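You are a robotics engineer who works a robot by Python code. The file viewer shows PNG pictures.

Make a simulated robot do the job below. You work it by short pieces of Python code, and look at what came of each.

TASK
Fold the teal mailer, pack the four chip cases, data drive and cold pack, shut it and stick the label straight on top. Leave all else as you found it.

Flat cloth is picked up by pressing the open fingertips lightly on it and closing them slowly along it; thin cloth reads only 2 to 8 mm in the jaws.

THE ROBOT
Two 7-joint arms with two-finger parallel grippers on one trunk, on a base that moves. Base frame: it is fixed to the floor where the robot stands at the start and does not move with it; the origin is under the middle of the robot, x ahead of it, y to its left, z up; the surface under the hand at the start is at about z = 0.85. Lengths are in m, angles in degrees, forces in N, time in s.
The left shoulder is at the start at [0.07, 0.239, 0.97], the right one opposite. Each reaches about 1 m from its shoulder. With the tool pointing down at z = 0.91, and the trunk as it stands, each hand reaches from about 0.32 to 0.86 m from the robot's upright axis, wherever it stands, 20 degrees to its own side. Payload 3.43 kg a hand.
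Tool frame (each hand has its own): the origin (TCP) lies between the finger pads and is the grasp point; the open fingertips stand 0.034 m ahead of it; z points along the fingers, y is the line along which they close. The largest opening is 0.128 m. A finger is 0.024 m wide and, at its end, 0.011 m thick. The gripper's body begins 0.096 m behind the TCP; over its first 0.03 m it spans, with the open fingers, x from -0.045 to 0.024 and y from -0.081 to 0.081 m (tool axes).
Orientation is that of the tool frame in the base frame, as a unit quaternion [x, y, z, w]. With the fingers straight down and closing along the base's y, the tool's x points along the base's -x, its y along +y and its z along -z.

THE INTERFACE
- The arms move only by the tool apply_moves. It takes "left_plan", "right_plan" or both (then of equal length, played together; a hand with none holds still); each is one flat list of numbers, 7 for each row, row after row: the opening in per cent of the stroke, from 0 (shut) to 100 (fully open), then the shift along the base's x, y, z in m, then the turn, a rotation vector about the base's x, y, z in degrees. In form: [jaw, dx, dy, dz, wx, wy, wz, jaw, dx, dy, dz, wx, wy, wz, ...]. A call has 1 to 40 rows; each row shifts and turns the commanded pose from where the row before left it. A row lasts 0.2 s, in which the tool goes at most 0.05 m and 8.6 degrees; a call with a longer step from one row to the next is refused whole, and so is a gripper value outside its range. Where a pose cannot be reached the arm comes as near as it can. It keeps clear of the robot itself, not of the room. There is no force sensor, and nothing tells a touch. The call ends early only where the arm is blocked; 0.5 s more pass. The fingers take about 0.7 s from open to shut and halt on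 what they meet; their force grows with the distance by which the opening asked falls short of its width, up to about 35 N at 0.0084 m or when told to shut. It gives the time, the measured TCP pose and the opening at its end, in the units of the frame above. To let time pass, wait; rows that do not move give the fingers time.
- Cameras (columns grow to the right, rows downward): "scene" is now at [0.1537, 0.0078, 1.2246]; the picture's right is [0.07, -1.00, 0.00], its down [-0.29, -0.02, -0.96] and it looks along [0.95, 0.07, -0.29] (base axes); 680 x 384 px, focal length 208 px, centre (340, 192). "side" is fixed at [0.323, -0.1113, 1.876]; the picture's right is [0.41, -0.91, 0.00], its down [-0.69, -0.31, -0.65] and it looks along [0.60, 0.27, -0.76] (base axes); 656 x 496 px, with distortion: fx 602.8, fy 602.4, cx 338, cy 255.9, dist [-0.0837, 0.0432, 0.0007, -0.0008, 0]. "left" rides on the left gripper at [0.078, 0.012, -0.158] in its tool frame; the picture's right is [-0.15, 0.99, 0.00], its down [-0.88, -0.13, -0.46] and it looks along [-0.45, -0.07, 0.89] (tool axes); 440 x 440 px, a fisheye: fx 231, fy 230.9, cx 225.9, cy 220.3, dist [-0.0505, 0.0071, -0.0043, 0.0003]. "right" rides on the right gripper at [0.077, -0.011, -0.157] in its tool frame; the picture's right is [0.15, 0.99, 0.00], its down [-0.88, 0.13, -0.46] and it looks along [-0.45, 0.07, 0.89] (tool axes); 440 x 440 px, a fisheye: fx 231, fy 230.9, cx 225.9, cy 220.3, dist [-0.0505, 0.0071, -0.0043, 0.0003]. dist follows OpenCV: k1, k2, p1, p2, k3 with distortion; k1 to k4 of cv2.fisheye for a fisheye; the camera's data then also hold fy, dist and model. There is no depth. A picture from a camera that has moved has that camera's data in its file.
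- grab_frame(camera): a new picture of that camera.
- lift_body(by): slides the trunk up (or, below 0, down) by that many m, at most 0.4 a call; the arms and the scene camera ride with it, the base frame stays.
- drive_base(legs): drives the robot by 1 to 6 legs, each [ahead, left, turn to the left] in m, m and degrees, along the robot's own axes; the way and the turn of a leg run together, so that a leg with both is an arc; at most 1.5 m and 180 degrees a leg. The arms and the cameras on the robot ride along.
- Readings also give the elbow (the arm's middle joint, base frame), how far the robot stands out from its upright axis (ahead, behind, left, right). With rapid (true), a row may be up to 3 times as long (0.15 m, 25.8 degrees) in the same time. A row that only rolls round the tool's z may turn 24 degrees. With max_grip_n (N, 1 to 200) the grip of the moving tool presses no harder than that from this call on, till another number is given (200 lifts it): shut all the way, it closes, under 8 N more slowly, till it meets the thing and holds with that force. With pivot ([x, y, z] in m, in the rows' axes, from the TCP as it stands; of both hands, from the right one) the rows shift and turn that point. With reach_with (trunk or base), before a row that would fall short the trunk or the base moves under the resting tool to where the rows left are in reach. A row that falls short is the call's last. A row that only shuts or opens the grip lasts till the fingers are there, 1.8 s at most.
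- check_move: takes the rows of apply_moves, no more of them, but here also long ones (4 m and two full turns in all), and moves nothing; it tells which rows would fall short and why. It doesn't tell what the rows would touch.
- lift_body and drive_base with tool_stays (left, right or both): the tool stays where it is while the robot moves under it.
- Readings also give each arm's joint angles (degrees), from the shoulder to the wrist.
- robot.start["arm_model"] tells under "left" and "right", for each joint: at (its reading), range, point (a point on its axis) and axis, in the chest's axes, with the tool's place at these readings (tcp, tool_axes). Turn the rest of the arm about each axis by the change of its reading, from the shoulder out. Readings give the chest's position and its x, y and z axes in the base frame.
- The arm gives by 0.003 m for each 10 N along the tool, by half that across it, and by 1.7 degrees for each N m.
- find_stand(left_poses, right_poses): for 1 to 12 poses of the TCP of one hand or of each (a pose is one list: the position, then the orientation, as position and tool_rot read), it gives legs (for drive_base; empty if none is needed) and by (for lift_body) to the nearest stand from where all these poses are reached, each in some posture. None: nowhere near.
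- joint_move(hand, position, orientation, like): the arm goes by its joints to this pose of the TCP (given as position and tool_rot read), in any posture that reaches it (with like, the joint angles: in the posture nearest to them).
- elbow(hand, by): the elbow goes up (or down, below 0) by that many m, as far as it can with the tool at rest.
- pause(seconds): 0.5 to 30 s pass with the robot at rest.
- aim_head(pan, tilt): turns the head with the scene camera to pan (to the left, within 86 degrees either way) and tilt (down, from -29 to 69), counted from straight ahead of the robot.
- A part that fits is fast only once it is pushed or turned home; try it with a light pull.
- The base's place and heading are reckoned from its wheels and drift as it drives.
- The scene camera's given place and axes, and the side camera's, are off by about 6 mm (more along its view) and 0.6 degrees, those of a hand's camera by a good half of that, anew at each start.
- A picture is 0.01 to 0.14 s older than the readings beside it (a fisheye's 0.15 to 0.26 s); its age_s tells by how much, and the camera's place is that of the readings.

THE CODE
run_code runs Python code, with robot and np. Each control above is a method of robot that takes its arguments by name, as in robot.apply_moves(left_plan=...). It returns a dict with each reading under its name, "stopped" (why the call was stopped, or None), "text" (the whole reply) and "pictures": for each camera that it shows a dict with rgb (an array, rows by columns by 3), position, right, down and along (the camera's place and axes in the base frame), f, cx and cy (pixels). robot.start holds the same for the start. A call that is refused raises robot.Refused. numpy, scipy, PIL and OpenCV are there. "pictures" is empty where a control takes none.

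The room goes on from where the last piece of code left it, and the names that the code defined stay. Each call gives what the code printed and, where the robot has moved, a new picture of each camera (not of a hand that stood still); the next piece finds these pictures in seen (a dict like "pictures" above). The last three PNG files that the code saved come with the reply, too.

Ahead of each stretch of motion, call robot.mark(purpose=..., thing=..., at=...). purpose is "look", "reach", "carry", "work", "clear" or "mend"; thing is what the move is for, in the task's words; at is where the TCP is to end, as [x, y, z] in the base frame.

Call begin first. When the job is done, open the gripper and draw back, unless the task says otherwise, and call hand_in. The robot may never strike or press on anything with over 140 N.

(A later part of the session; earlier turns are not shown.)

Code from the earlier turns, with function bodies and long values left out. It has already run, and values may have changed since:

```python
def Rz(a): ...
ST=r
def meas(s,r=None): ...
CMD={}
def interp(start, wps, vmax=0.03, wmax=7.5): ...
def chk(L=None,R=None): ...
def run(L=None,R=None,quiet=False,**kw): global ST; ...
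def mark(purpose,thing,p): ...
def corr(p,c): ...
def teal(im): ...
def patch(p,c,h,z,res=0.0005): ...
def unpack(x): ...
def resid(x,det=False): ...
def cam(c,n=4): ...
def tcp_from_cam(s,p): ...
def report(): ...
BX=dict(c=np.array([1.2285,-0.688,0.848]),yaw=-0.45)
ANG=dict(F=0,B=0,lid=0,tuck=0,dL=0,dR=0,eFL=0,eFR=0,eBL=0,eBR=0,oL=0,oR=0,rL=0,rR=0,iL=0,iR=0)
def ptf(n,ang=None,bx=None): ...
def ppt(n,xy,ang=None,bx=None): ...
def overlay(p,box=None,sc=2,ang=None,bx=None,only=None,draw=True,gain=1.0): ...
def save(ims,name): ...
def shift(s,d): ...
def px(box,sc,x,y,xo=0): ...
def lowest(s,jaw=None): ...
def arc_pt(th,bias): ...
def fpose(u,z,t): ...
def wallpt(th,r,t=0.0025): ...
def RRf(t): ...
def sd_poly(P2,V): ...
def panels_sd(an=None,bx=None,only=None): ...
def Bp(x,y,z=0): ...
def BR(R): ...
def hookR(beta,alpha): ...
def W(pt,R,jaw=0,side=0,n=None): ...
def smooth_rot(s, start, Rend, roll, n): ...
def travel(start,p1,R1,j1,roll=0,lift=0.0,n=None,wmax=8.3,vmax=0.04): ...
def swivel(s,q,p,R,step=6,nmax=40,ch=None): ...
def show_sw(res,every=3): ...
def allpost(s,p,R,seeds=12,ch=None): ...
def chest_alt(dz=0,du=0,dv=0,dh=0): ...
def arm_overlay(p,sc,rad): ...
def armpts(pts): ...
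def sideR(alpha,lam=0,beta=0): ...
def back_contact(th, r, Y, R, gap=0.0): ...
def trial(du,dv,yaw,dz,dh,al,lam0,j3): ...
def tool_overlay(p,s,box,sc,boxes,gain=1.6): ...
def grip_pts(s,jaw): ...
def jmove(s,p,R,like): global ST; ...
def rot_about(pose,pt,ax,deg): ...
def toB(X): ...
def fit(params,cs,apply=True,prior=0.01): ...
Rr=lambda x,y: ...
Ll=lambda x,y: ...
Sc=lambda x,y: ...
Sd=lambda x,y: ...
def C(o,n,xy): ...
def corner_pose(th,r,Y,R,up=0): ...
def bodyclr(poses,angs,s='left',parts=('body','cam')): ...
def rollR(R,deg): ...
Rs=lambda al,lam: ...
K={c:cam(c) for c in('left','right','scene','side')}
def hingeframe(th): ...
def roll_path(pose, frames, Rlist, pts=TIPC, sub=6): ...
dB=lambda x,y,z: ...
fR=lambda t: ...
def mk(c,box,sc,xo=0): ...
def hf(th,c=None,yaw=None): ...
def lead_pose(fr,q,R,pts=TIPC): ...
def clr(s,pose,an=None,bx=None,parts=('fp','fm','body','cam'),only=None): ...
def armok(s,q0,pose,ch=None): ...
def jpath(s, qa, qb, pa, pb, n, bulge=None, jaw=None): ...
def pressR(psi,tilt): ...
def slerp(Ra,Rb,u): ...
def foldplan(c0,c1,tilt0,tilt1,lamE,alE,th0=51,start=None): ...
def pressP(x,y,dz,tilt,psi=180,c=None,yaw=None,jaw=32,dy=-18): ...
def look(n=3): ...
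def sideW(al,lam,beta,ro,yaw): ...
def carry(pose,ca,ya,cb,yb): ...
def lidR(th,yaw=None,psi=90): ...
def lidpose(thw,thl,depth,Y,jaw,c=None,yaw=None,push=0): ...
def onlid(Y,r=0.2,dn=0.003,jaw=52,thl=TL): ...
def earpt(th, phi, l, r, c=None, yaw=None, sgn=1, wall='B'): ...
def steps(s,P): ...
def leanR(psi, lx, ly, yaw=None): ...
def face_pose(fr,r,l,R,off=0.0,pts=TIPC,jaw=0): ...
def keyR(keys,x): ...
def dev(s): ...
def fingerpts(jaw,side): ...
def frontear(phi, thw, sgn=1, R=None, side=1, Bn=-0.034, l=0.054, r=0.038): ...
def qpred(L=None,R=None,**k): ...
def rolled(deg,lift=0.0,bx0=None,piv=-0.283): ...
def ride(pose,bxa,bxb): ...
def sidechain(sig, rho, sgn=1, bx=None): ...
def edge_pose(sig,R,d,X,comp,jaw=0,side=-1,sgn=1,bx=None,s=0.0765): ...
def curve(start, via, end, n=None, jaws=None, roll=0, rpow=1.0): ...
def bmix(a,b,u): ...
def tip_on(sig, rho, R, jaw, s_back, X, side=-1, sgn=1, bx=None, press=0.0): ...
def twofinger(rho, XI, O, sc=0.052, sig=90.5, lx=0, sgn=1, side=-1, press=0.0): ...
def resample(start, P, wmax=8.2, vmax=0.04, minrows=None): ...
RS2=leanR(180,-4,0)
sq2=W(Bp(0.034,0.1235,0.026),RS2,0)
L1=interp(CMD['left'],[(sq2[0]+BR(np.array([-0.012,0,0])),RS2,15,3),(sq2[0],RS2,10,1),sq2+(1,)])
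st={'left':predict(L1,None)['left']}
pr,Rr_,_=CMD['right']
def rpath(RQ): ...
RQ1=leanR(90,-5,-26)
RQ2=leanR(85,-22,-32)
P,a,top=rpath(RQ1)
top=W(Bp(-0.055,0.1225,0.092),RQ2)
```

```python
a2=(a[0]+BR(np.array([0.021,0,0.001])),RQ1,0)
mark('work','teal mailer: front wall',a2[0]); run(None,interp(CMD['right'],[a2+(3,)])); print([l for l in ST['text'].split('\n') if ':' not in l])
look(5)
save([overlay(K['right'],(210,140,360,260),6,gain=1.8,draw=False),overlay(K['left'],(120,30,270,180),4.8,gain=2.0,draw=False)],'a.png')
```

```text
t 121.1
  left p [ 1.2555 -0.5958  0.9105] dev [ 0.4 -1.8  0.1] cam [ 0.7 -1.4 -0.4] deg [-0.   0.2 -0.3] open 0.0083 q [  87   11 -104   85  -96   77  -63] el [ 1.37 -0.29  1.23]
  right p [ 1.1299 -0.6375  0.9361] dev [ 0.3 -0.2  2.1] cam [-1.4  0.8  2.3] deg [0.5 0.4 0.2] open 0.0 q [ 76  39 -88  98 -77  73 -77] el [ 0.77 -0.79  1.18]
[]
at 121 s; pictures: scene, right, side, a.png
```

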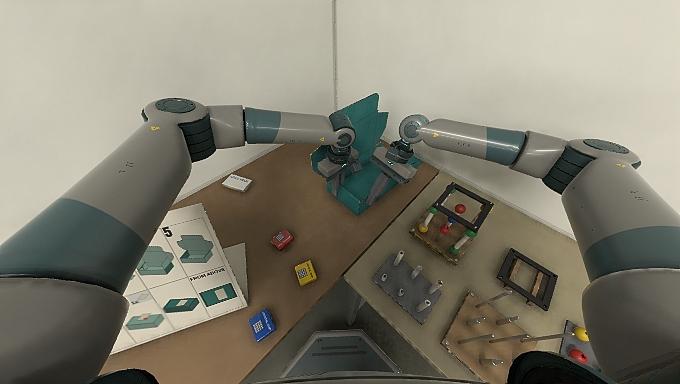

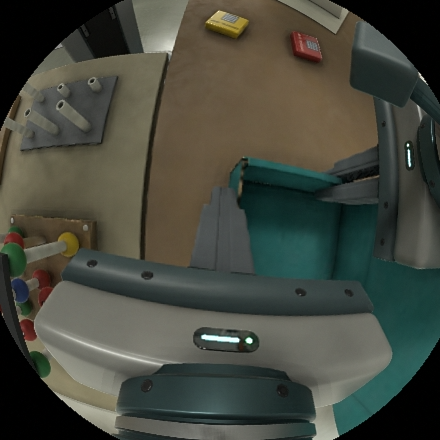

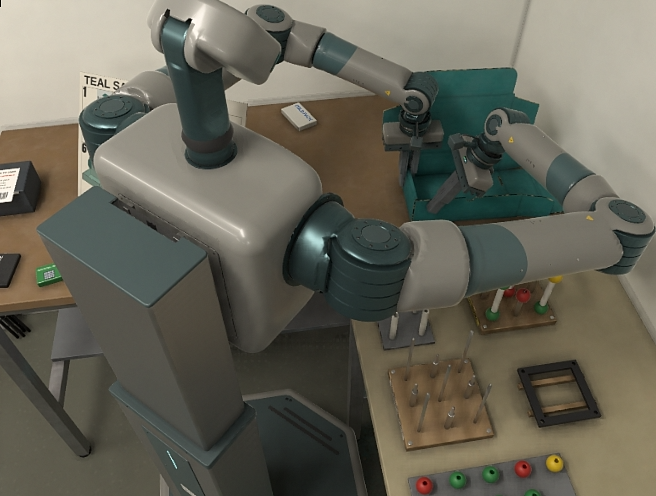

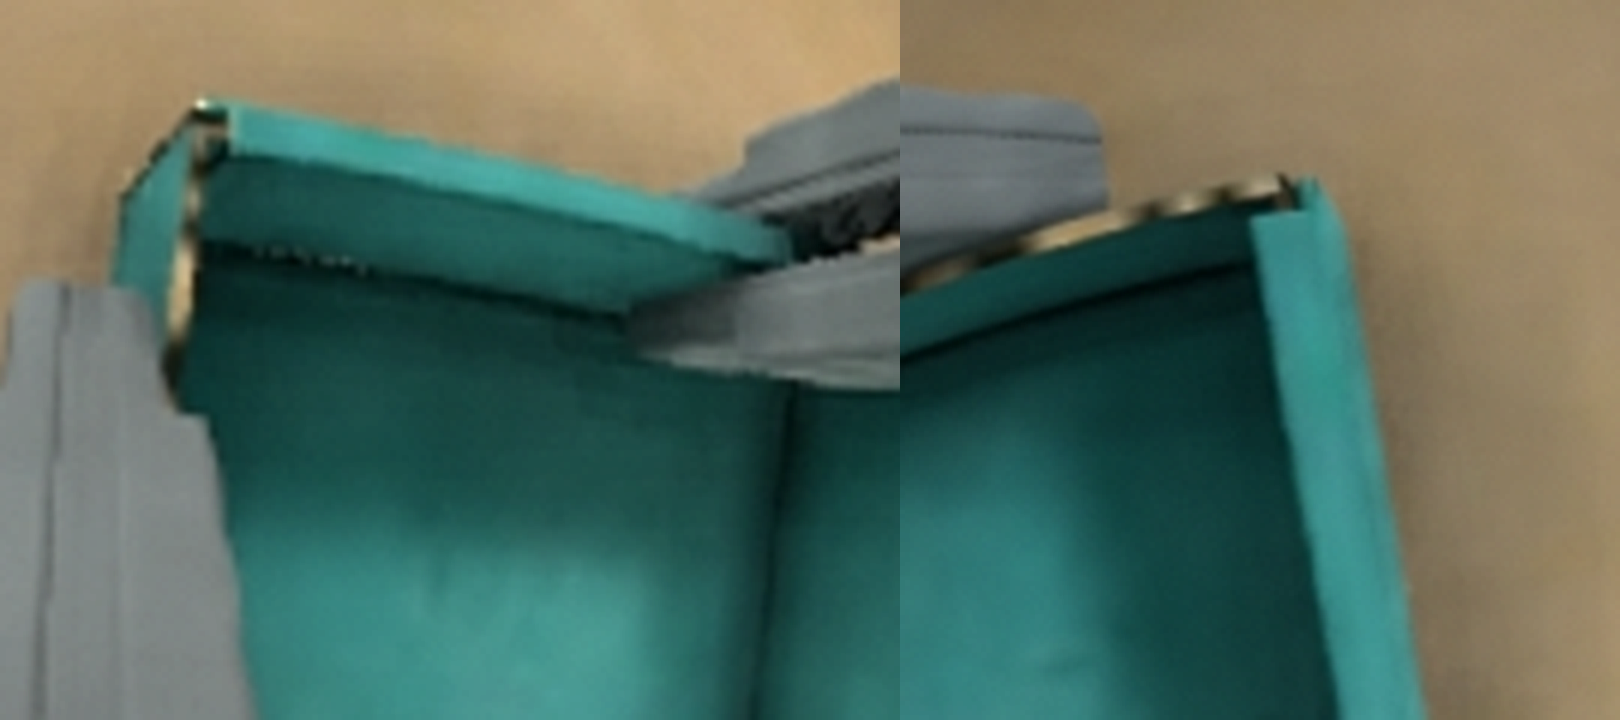

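```python
def topP(z,X=-0.052,Y=0.1195,R=RQ2): return (Bp(X,Y,z)-R@[-0.003,-0.011,0.034],R,0)
a3=(a2[0]+BR(np.array([0.0025,0,0])),RQ1,0)
Rm=slerp(RQ1,RQ2,0.4)
Rp=[a3,(a3[0]+BR(np.array([-0.007,0,0.008])),RQ1,0),topP(0.088,-0.112,0.10,Rm),topP(0.097,-0.085,0.112,slerp(RQ1,RQ2,0.75)),topP(0.092,-0.056),topP(0.082),topP(0.075),topP(0.069)]
for ps in Rp[1:6]: print({k_:round(float(v),4) for k_,v in clr('right',ps,dict(F=90),only=['F','oL','iL','rL']).items()})
print(qpred(None,Rp)[0],steps('right',Rp))
mark('work','teal mailer: left inner wall',Rp[-1][0]); run(None,Rp); print([l for l in ST['text'].split('\n') if ':' not in l or 'lick' in l])
look(5)
save([overlay(K['right'],(170,130,350,270),5,gain=1.8,draw=False),overlay(K['left'],(120,30,270,180),4.8,gain=2.0,draw=False)],'a.png')
```

```text
{'F': 0.0001, 'oL': 0.0254, 'iL': 0.0204, 'rL': 0.023}
{'F': 0.0144, 'oL': 0.0273, 'iL': 0.0241, 'rL': 0.0241}
{'F': 0.0164, 'oL': 0.0242, 'iL': 0.0199, 'rL': 0.0199}
{'F': 0.026, 'oL': 0.0157, 'iL': 0.011, 'rL': 0.011}
{'F': 0.0255, 'oL': 0.0074, 'iL': 0.003, 'rL': 0.003}
rows 8 close: {'r:model': (0.047, 2), 'hands': (0.021, 6), 'rhand-larm': (0.051, 4)}  right q [ 71. 42. -83. 102. -79. 58. -75.] elbow [ 0.747 -0.791 1.158] ikerr 0.0001  (np.float64(0.033), np.float64(7.0))
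t 123.0
  left p [ 1.2546 -0.5956  0.9104] dev [-0.5 -1.6 -0. ] cam [ 0.1 -2.  -0.7] deg [-0.   0.2 -0.3] open 0.0083 q [  86   10 -104   85  -96   77  -63] el [ 1.37 -0.29  1.24]
  right p [ 1.1694 -0.6102  0.9601] dev [0.7 0.6 9.1] cam [-0.2  1.7  8.7] deg [ 0.3 -0.5  0. ] open 0.0 q [ 71  42 -82 103 -79  58 -74] el [ 0.74 -0.79  1.17]
[]
at 123 s; pictures: scene, right, side, a.png
```

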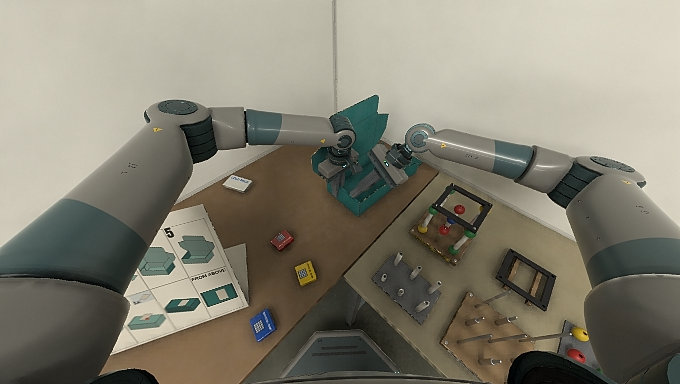

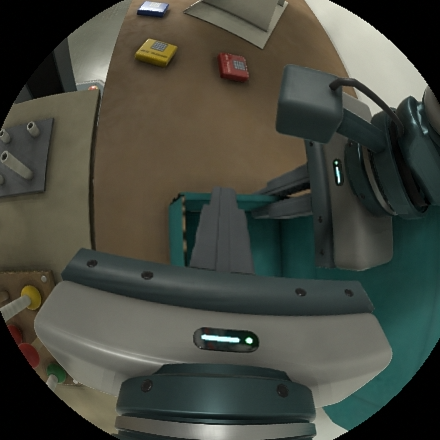

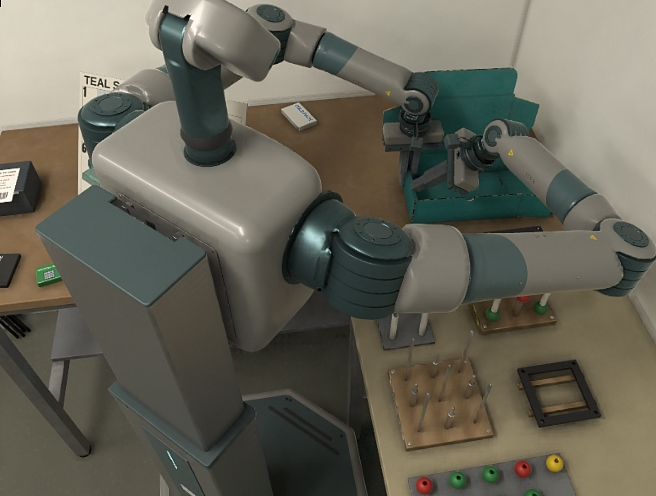

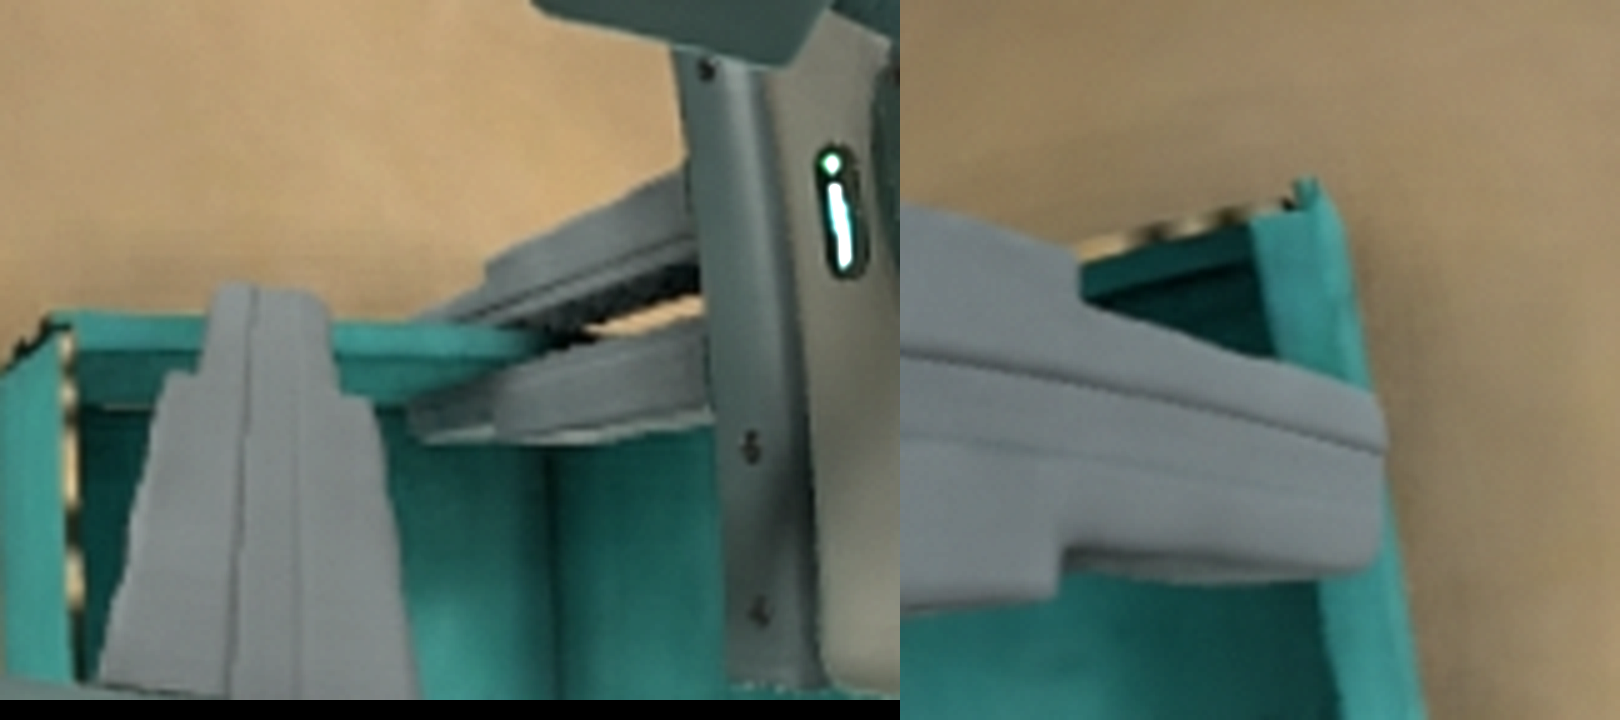

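```python
z0=dev('right')[2]+CMD['right'][0][2]
run(None,[topP(0.063),topP(0.063)],quiet=True); z1=dev('right')[2]+CMD['right'][0][2]; print('sink',round((z0-z1)*1000,1),'open',ST['left_opening'],[l for l in ST['text'].split('\n') if ':' not in l or 'lick' in l])
run([(sq2[0],RS2,17)],None,quiet=True); z2=dev('right')[2]+CMD['right'][0][2]; print('sink',round((z0-z2)*1000,1),[l for l in ST['text'].split('\n') if ':' not in l or 'lick' in l])
mark('clear','teal mailer: left inner wall',topP(0.092)[0]); run(None,[topP(0.078),topP(0.092,-0.062,0.11)])
look(6)
save([overlay(K['right'],(170,130,350,270),5,gain=1.8,draw=False),overlay(K['left'],(140,40,290,290),3.4,gain=2.0,draw=False)],'a.png')
```

```text
sink 1.5 open 0.0083 []
sink 2.2 []
t 125.6
  left p [ 1.2569 -0.5945  0.9108] dev [ 1.8 -0.5  0.4] cam [ 1.5 -1.5 -0.8] deg [-0.   0.2 -0.3] open 0.0216 q [  86   11 -104   85  -96   77  -63] el [ 1.37 -0.28  1.23]
  right p [ 1.158  -0.6214  0.9765] dev [-0.3 -1.6  2.5] cam [0.8 0.  0. ] deg [ 0.  -0.   0.2] open 0.0 q [ 73  44 -82 104 -77  59 -74] el [ 0.73 -0.8   1.18]
at 126 s; pictures: scene, right, left, side, a.png
```

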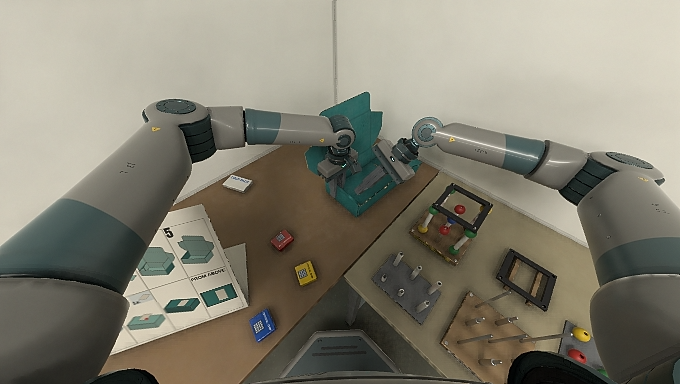

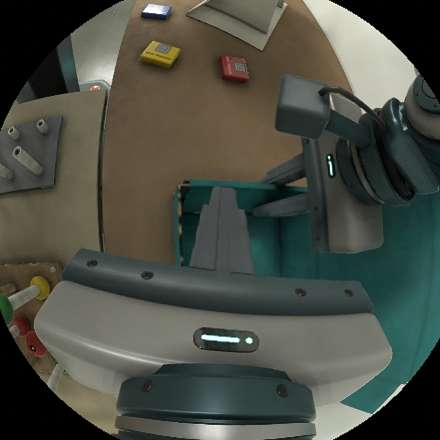

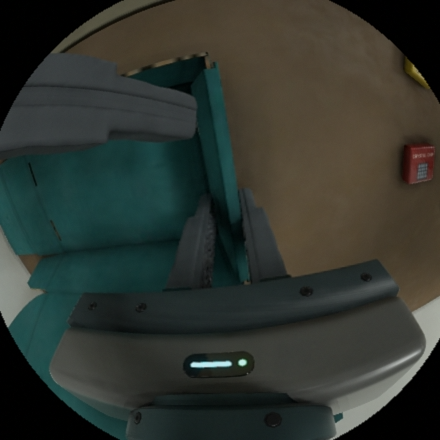

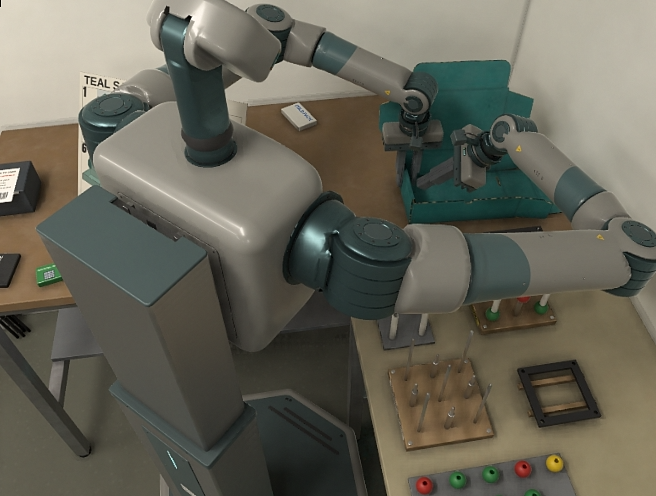

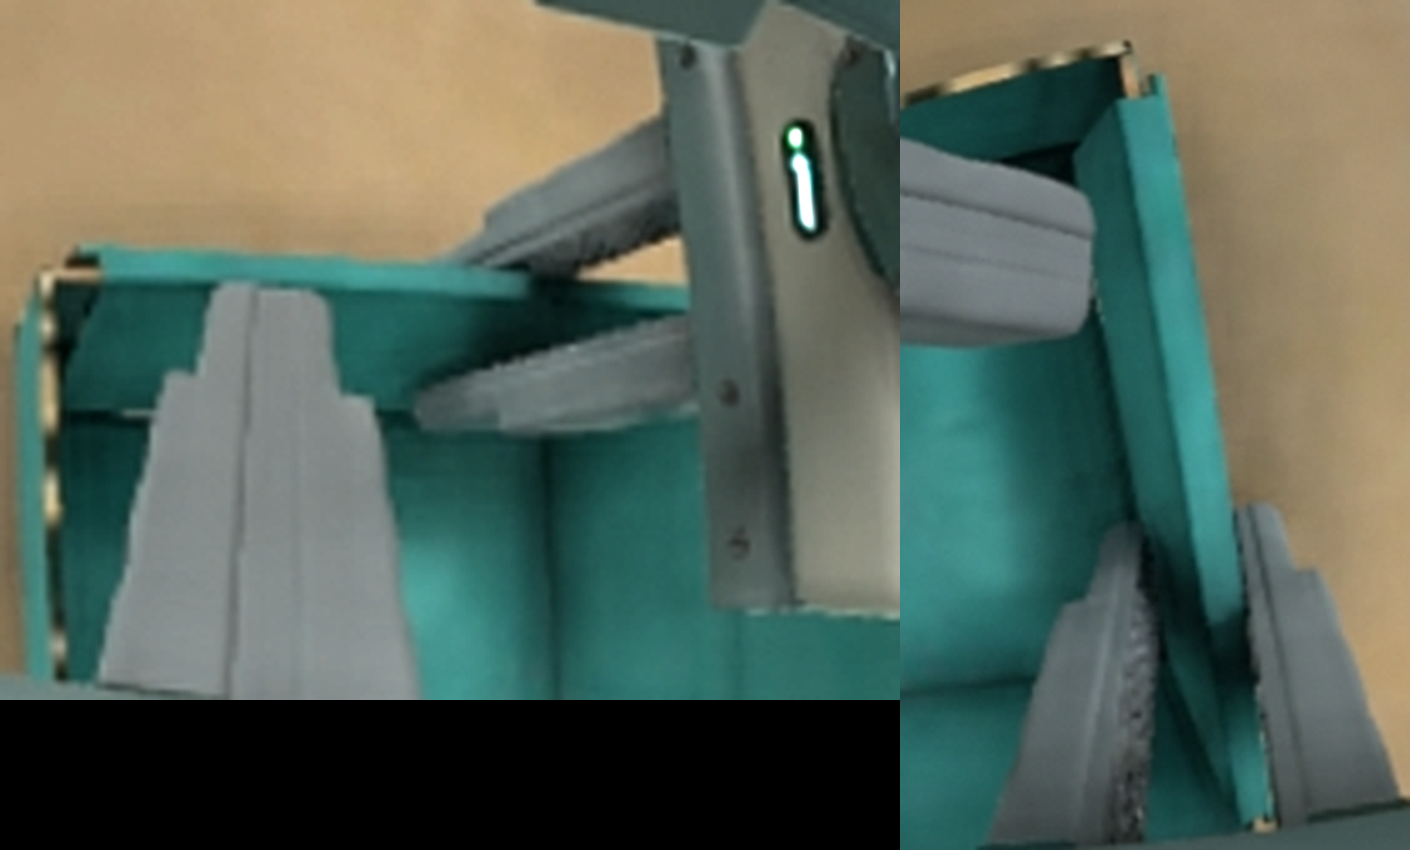

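```python
save([overlay(K['side'],(370,50,590,235),4,gain=1.4,draw=False),overlay(K['left'],(0,30,300,330),2.6,gain=2.0,draw=False)],'b.png')
```

```text
at 126 s; pictures: b.png
```

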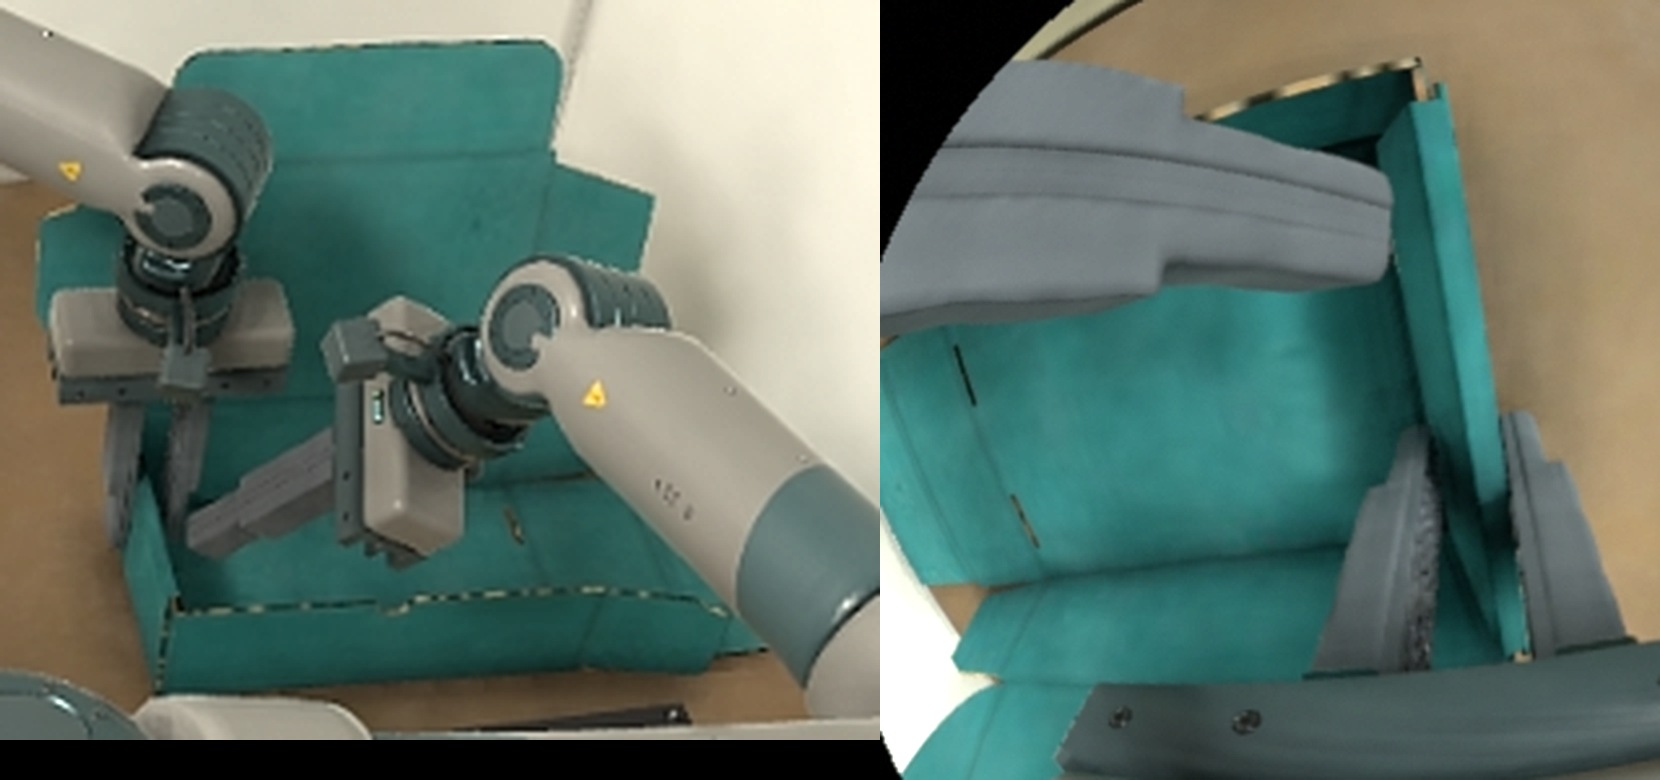

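```python
d_=mk('side',(370,50),4); l_=mk('left',(0,30),2.6,880)
cs=[C(l_(1419,60),'F',(-.1555,.124)),C(l_(1446,84),'oL',(-.0825,.2025)),C(l_(965,375),'base',(-.043,-.122)),C(l_(1026,521),'base',(.043,-.122)),C(l_(953,657),'eBR',(.14,-.2005)),C(l_(1200,566),'base',[(.0805,.1),(.0805,-.1)]),C(l_(1350,146),'base',[(-.0805,.1),(-.0805,-.1)]),C(l_(1378,144),'iL',(-.076,.282)),
C(d_(654,196),'dR',(.287,-.182)),C(d_(552,150),'lid',(.3165,-.1155)),C(d_(40,222),'dL',(.287,.182)),C(d_(513,524),'base',(.043,-.122)),C(d_(176,612),'F',(-.1555,.124)),C(d_(160,694),'base',(-.0805,.1265)),C(d_(598,590),'F',(-.1555,-.124)),C(d_(578,667),'base',(-.0805,-.1265)),C(d_(395,604),'F',(-.1555,0))]
ANG.update(F=84,B=83,lid=0,oL=87,rL=80,iL=85)
fit(['x','y','yaw','F','B','oL','iL'],cs)
for tl,RQ,X in ((6,RQ2,-0.052),(6,leanR(85,-26,-36),-0.058),(5,leanR(80,-28,-34),-0.058)):
    RS3=leanR(180,-2,-tl); lp=(Bp(0.036,0.1215,0.016)-RS3@[0,-0.007,0.034],RS3,11)
    print(tl,qpred([lp],[topP(0.076,X,R=RQ)])[0])
```

```text
x 1221.1±0.4, y -711.7±0.4, yaw -3.4±0.2, F 82.6±0.6, B 85.3±0.6, oL 88.4±0.4, iL 86.7±0.6 
 res [ 0.1 -0.8  0.   0.  -0.4  0.2 -0.8  0.3 -2.6  1.6 -0.9 -2.   0.1  0.8
  0.5 -0.8  0.9  0.4 -0.3 -0.6 -0.4 -0.6 -0.3 -0.7 -1.2 -1.4  1.1 -1.5
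 -1.2 -1.2 -1.  -1.9]
6 rows 1 close: {'hands': (0.025, 0), 'rhand-larm': (0.044, 0)}  left q [ 85.  8. -104.  78. -91.  81. -70.] elbow [ 1.355 -0.304 1.228] ikerr 0.0  right q [ 72. 41. -83. 102. -79. 57. -74.] elbow [ 0.753 -0.792 1.164] ikerr 0.0 
6 rows 1 close: {'r:model': (0.055, 0), 'hands': (0.039, 0)}  left q [ 85.  8. -104.  78. -91.  81. -70.] elbow [ 1.355 -0.304 1.228] ikerr 0.0  right q [ 68. 44. -81. 103. -76. 53. -78.] elbow [ 0.728 -0.791 1.15 ] ikerr 0.0 
5 rows 1 close: {'r:model': (0.05, 0), 'hands': (0.041, 0)}  left q [ 85.  9. -104.  79. -92.  80. -69.] elbow [ 1.358 -0.3  1.228] ikerr 0.0  right q [ 68. 45. -82. 106. -79. 51. -71.] elbow [ 0.722 -0.792 1.153] ikerr 0.0
at 126 s; pictures: none, as the robot has not moved
```

```python
RS3=leanR(180,-2,-6); sq3=(Bp(0.036,0.1205,0.016)-RS3@[0,-0.0063,0.034],RS3,0)
L1=[((CMD['left'][0]+sq3[0])/2,slerp(CMD['left'][1],RS3,0.5),19),(sq3[0],RS3,18),sq3]
mark('work','teal mailer: left inner wall',sq3[0]); run(L1,None,max_grip_n=7); print([l for l in ST['text'].split('\n') if ':' not in l or 'lick' in l])
pl,Rl_=meas('left'); o=ST['left_opening']; print('I pad tip',toB(pl+Rl_@[0,-o/2,0.034]).round(4),'O pad at top',toB(pl+Rl_@[0,o/2,0.034-0.061]).round(4))
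look(5)
save([overlay(K['right'],(170,130,350,270),5,gain=1.8,draw=False),overlay(K['left'],(140,40,290,290),3.4,gain=2.0,draw=False)],'a.png')
```

```text
t 127.9
  left p [ 1.2637 -0.5914  0.9023] dev [ 0.4 -0.6  1.3] cam [ 1.5 -3.   0.6] deg [-0.6  0.2 -0.2] open 0.0141 q [  86    9 -104   78  -92   80  -69] el [ 1.35 -0.3   1.23]
  right p [ 1.1581 -0.6212  0.9767] dev [-0.2 -1.4  2.7] cam [0.9 0.2 0.2] deg [ 0.  -0.   0.2] open 0.0 q [ 73  44 -82 104 -77  59 -74] el [ 0.74 -0.8   1.18]
[]
I pad tip [0.0364 0.1189 0.0173] O pad at top [0.0344 0.1271 0.0793]
at 128 s; pictures: scene, left, side, a.png
```

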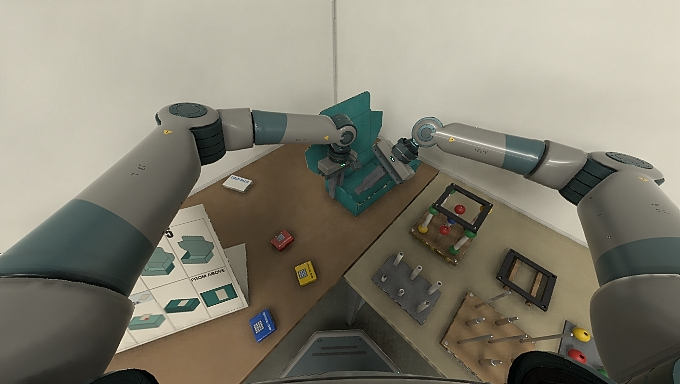

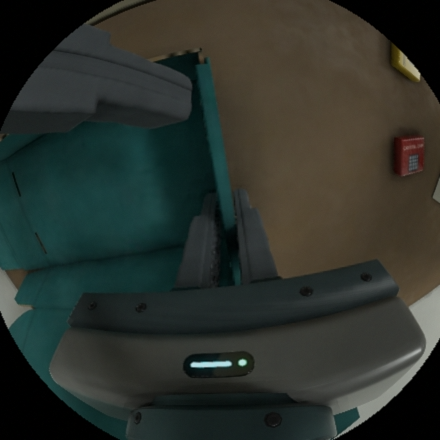

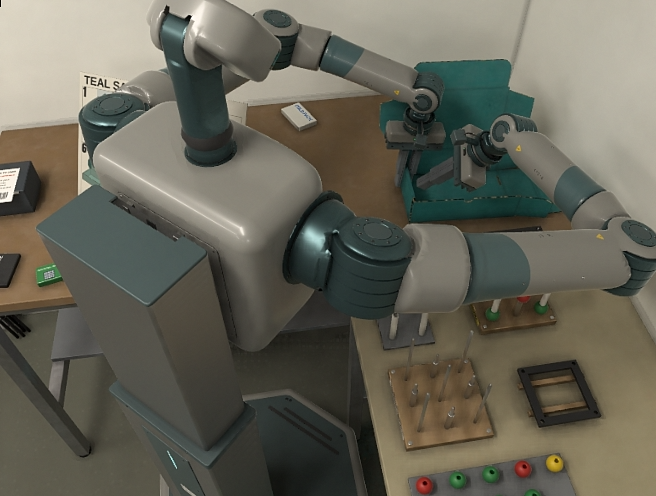

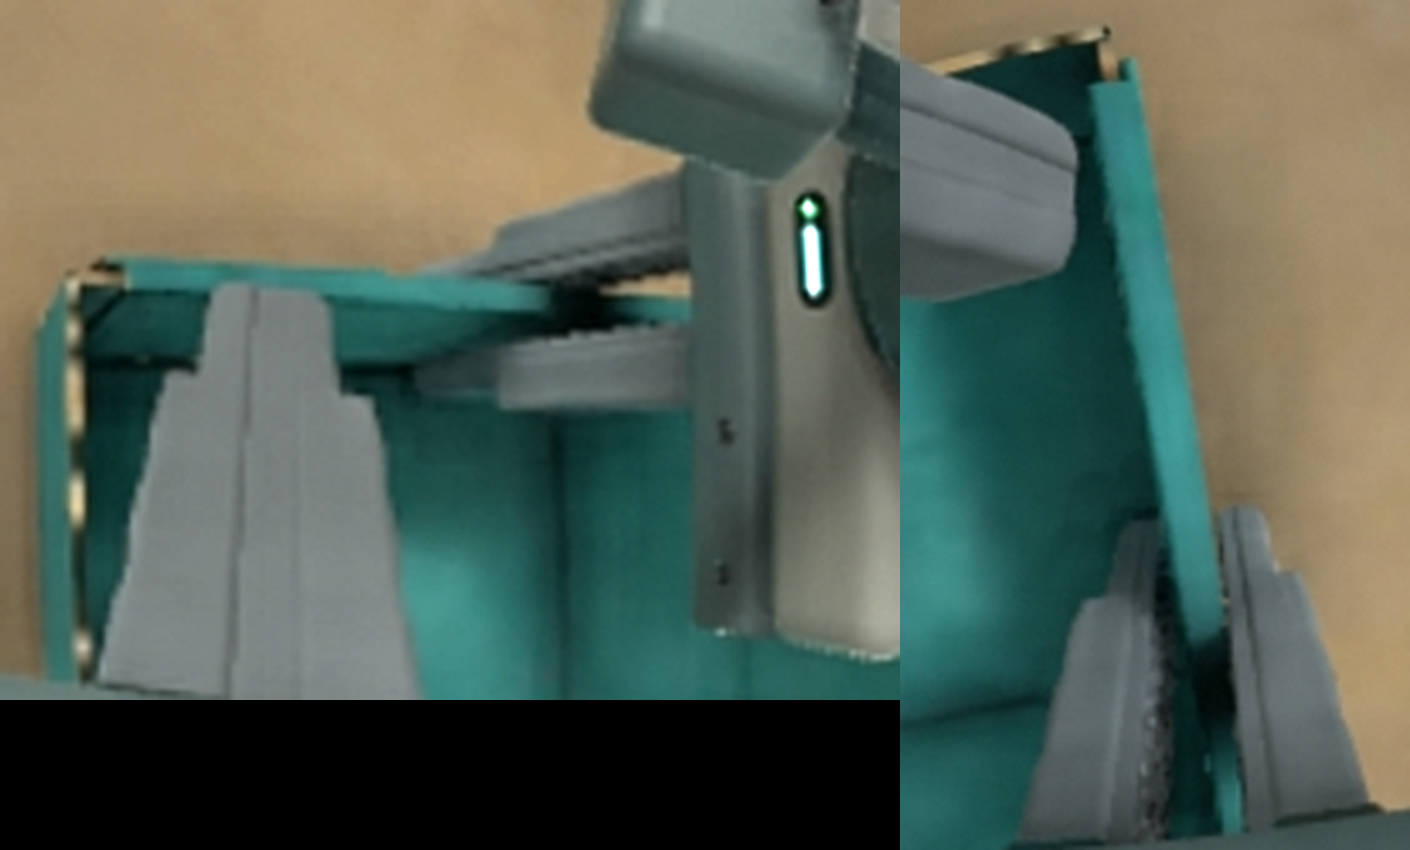

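```python
def extra(): return [l for l in ST['text'].split('\n') if ':' not in l or 'lick' in l]
def gap():
    pl,Rl_=meas('left'); t=np.degrees(np.arcsin((Rz(-np.radians(BX['yaw']))@Rl_)[1,2])); return 'open %.4f tilt %.1f gap %.4f'%(ST['left_opening'],t,ST['left_opening']-0.06*np.sin(np.radians(t)))
run([sq3,sq3],None,quiet=True,max_grip_n=20); print(gap(),extra())
look(5)
save([overlay(K['right'],(170,130,350,270),5,gain=2.2,draw=False),overlay(K['left'],(140,40,290,290),3.4,gain=2.0,draw=False)],'a.png')
```

```text
open 0.0124 tilt 4.5 gap 0.0077 []
at 129 s; pictures: scene, side, a.png
```

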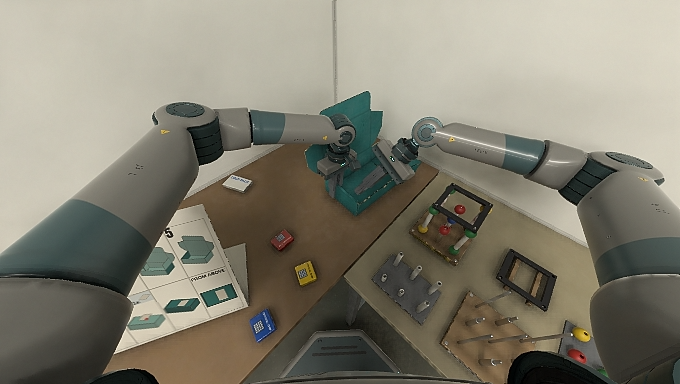

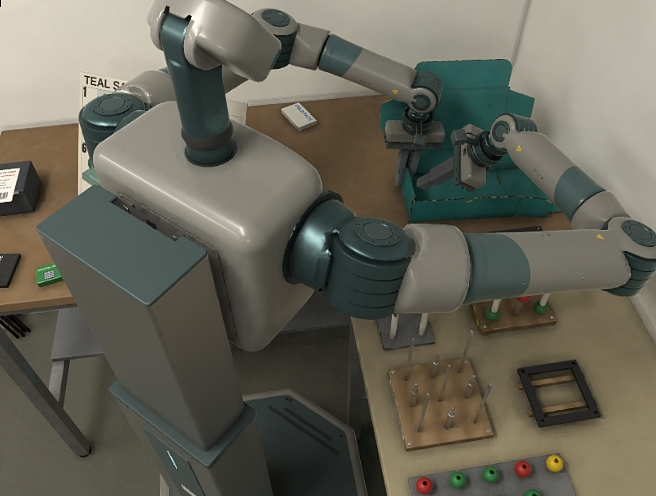

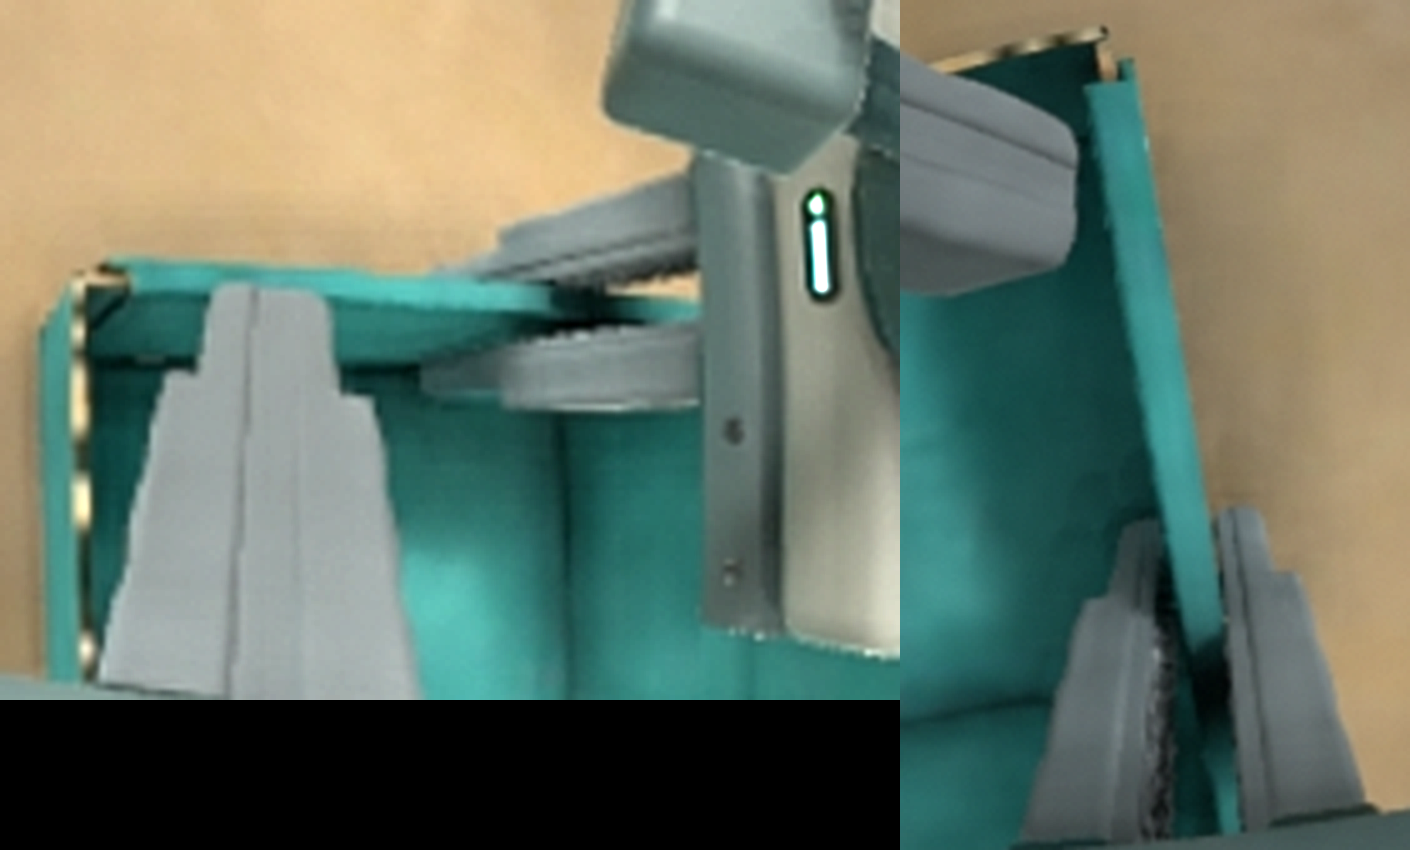

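```python
pl,Rl_=meas('left'); Otop=toB(pl+Rl_@[0,ST['left_opening']/2,0.034-0.06]); print(Otop); BX['c']+=BR(np.array([0,Otop[1]-0.1277,0]))
def rz(): return round((dev('right')[2]+CMD['right'][0][2]-topP(0.078,-0.056)[0][2])*1000+78,1)
mark('work','teal mailer: left inner wall',topP(0.064,-0.056)[0])
run(None,[topP(0.087,-0.057,0.118),topP(0.078,-0.056),topP(0.070,-0.056),topP(0.063,-0.056)],quiet=True); print('top',rz(),gap(),extra())
look(5); im1=[overlay(K['right'],(170,160,300,240),6,gain=2.2,draw=False)]
run([sq3,sq3],None,quiet=True,max_grip_n=7); print('top',rz(),gap(),extra())
look(5)
save(im1+[overlay(K['right'],(170,160,300,240),6,gain=2.2,draw=False)],'a.png')
save([overlay(K['left'],(140,40,290,290),3.4,gain=2.0,draw=False)],'b.png')
```

```text
[0.0349 0.126  0.078 ]
top 75.2 open 0.0125 tilt 4.3 gap 0.0080 []
top 74.3 open 0.0136 tilt 5.1 gap 0.0082 []
at 131 s; pictures: scene, right, side, a.png, b.png
```

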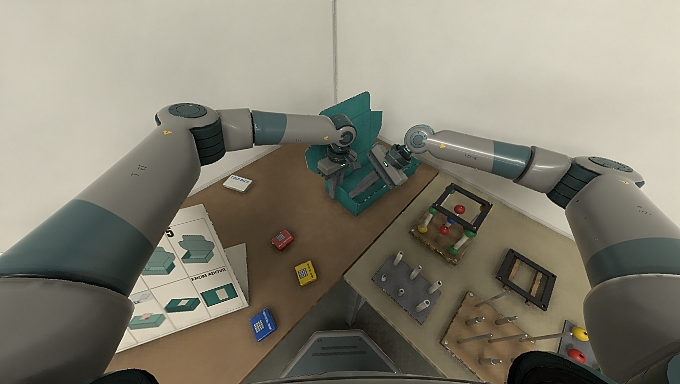

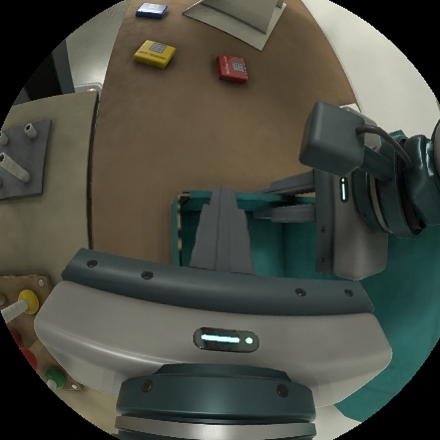

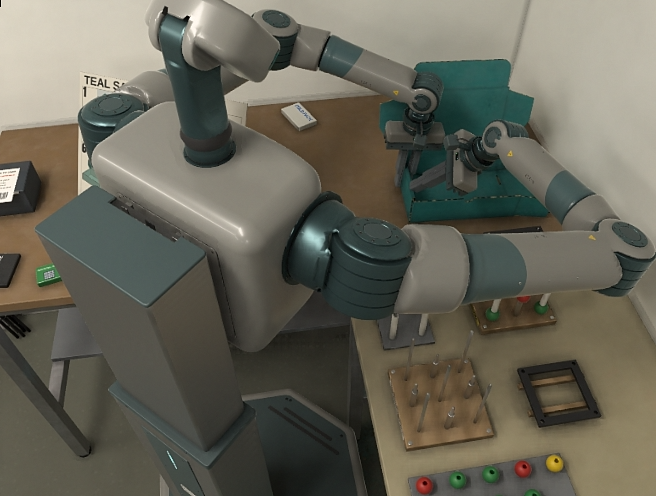

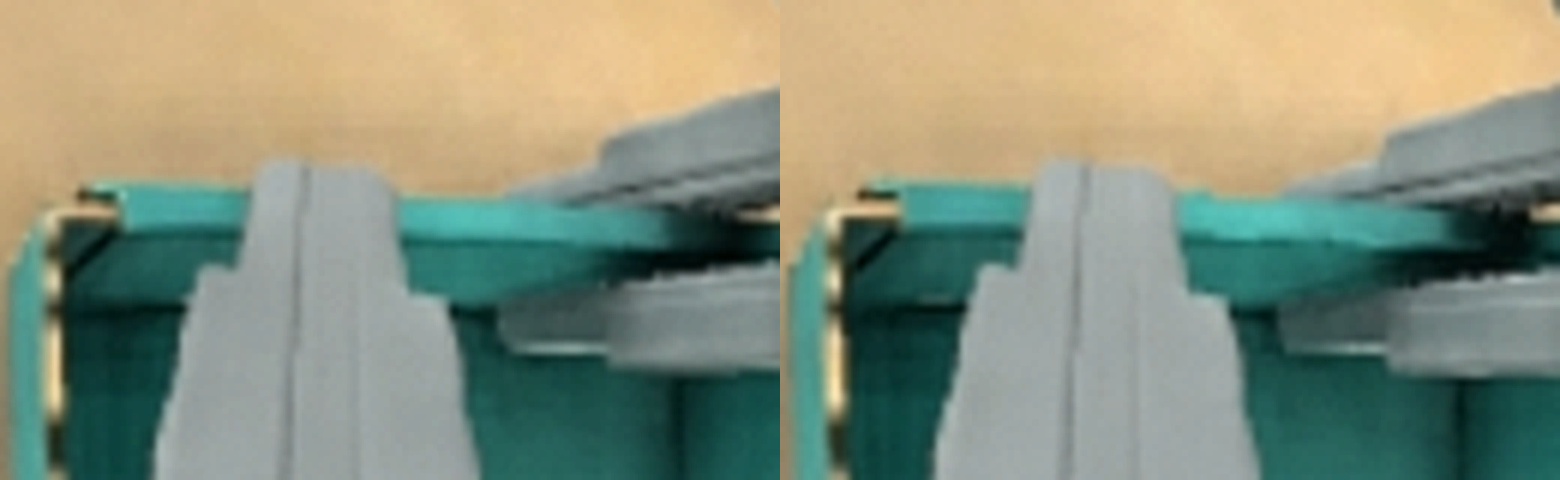

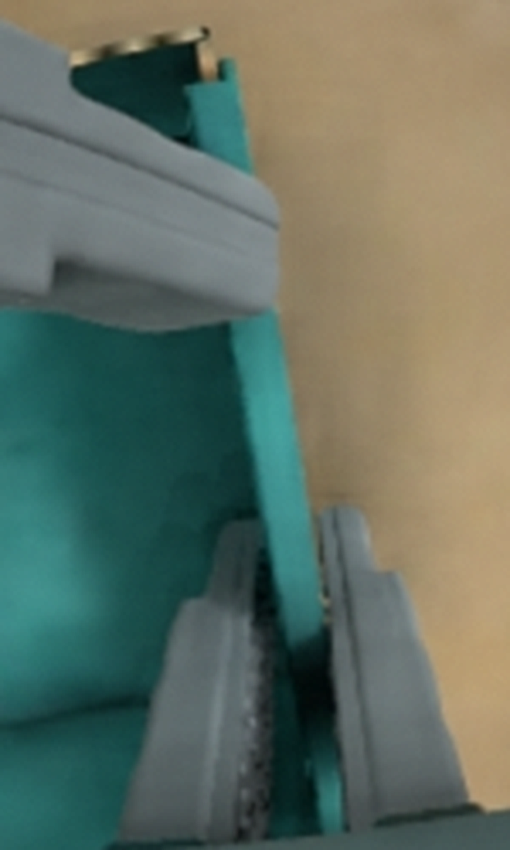

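```python
report()
def pry(tl,X=0.036,zI=0.016,lx=-2,gap_=0.0075,sgn=1,side=-1,psi=180):
    R=leanR(psi,lx,-tl*sgn); op=gap_*np.cos(np.radians(tl))+(0.077-zI)*np.sin(np.radians(tl))
    return (Bp(X,sgn*(0.1277-gap_),zI)-R@[0,side*op/2,0.034],R,0)
for tl in (10,13):
  for RQ in (RQ2,leanR(85,-26,-36),leanR(75,-30,-34)):
    print(tl,qpred([pry(tl,lx=0)],[topP(0.075,-0.056,R=RQ)],extra=panels_sd(only=['lid','dL']))[0][:170])
```

```text
left p [ 1.265  -0.5921  0.9002] dev [ 1.8 -1.3 -0.8] cam [ 2.3 -1.7 -0.5] deg [-0.9 -0.1 -0.1] open 0.0136 q [  85    9 -104   78  -92   80  -69] el [ 1.36 -0.3   1.23]
  right p [ 1.1697 -0.608   0.9573] dev [ 0.2 -0.3 12.3] cam [ 1.5  0.5 10.3] deg [ 1.1 -0.7  0.1] open 0.0 q [ 71  42 -82 102 -78  57 -75] el [ 0.74 -0.79  1.16]
10 rows 1 close: {'lbody:lid': (0.011, 0), 'lbody:dL': (0.011, 0), 'larm:lid': (0.031, 0), 'larm:dL': (0.041, 0), 'hands': (0.018, 0), 'rhand-larm': (0.045, 0)}  left q [ 85
10 rows 1 close: {'lbody:lid': (0.011, 0), 'lbody:dL': (0.011, 0), 'larm:lid': (0.031, 0), 'larm:dL': (0.041, 0), 'r:model': (0.057, 0), 'hands': (0.028, 0), 'rhand-larm': (
10 rows 1 close: {'lbody:lid': (0.011, 0), 'lbody:dL': (0.011, 0), 'larm:lid': (0.031, 0), 'larm:dL': (0.041, 0), 'r:model': (0.046, 0), 'hands': (0.031, 0)}  left q [ 85.  
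13 rows 1 close: {'lbody:lid': (0.01, 0), 'lbody:dL': (0.011, 0), 'larm:lid': (0.03, 0), 'larm:dL': (0.045, 0), 'hands': (0.01, 0), 'rhand-larm': (0.04, 0)}  left q [ 85.  4
13 rows 1 close: {'lbody:lid': (0.01, 0), 'lbody:dL': (0.011, 0), 'larm:lid': (0.03, 0), 'larm:dL': (0.045, 0), 'r:model': (0.057, 0), 'hands': (0.019, 0), 'rhand-larm': (0.
13 rows 1 close: {'lbody:lid': (0.01, 0), 'lbody:dL': (0.011, 0), 'larm:lid': (0.03, 0), 'larm:dL': (0.045, 0), 'r:model': (0.046, 0), 'hands': (0.023, 0)}  left q [ 85.  4.
at 131 s; pictures: none, as the robot has not moved
```

```python
RQ3=leanR(85,-26,-36)
mark('work','teal mailer: left inner wall',pry(13)[0])
run([pry(6,lx=-1)],[topP(0.067,-0.056,R=RQ3)],quiet=True,max_grip_n=30); print('top',rz(),gap(),extra())
run([pry(10,lx=-1,zI=0.0145),pry(14,lx=-1,zI=0.013),pry(14,lx=-1,zI=0.013)],[topP(0.065,-0.056,R=RQ3),topP(0.062,-0.056,R=RQ3)]); print(gap(),extra())
look(5)
save([overlay(K['right'],(170,160,300,240),6,gain=2.2,draw=False),overlay(K['left'],(140,40,290,290),3.4,gain=2.0,draw=False)],'a.png')
```

```text
top 74.0 open 0.0110 tilt 3.3 gap 0.0076 []
t 132.5
  left p [ 1.2642 -0.5921  0.9005] dev [0.5 0.7 1.3] cam [1.  0.2 1.4] deg [-4.1 -0.1 -0.2] open 0.0178 q [  85    6 -104   73  -89   84  -72] el [ 1.34 -0.32  1.23]
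  right p [ 1.1684 -0.6112  0.9543] dev [ 1.4 -1.5 11.8] cam [ 0.9  0.7 11.3] deg [ 0.8 -0.9  0. ] open 0.0 q [ 67  44 -80 102 -75  53 -80] el [ 0.73 -0.79  1.14]
open 0.0178 tilt 10.0 gap 0.0074 []
at 133 s; pictures: scene, right, left, side, a.png
```

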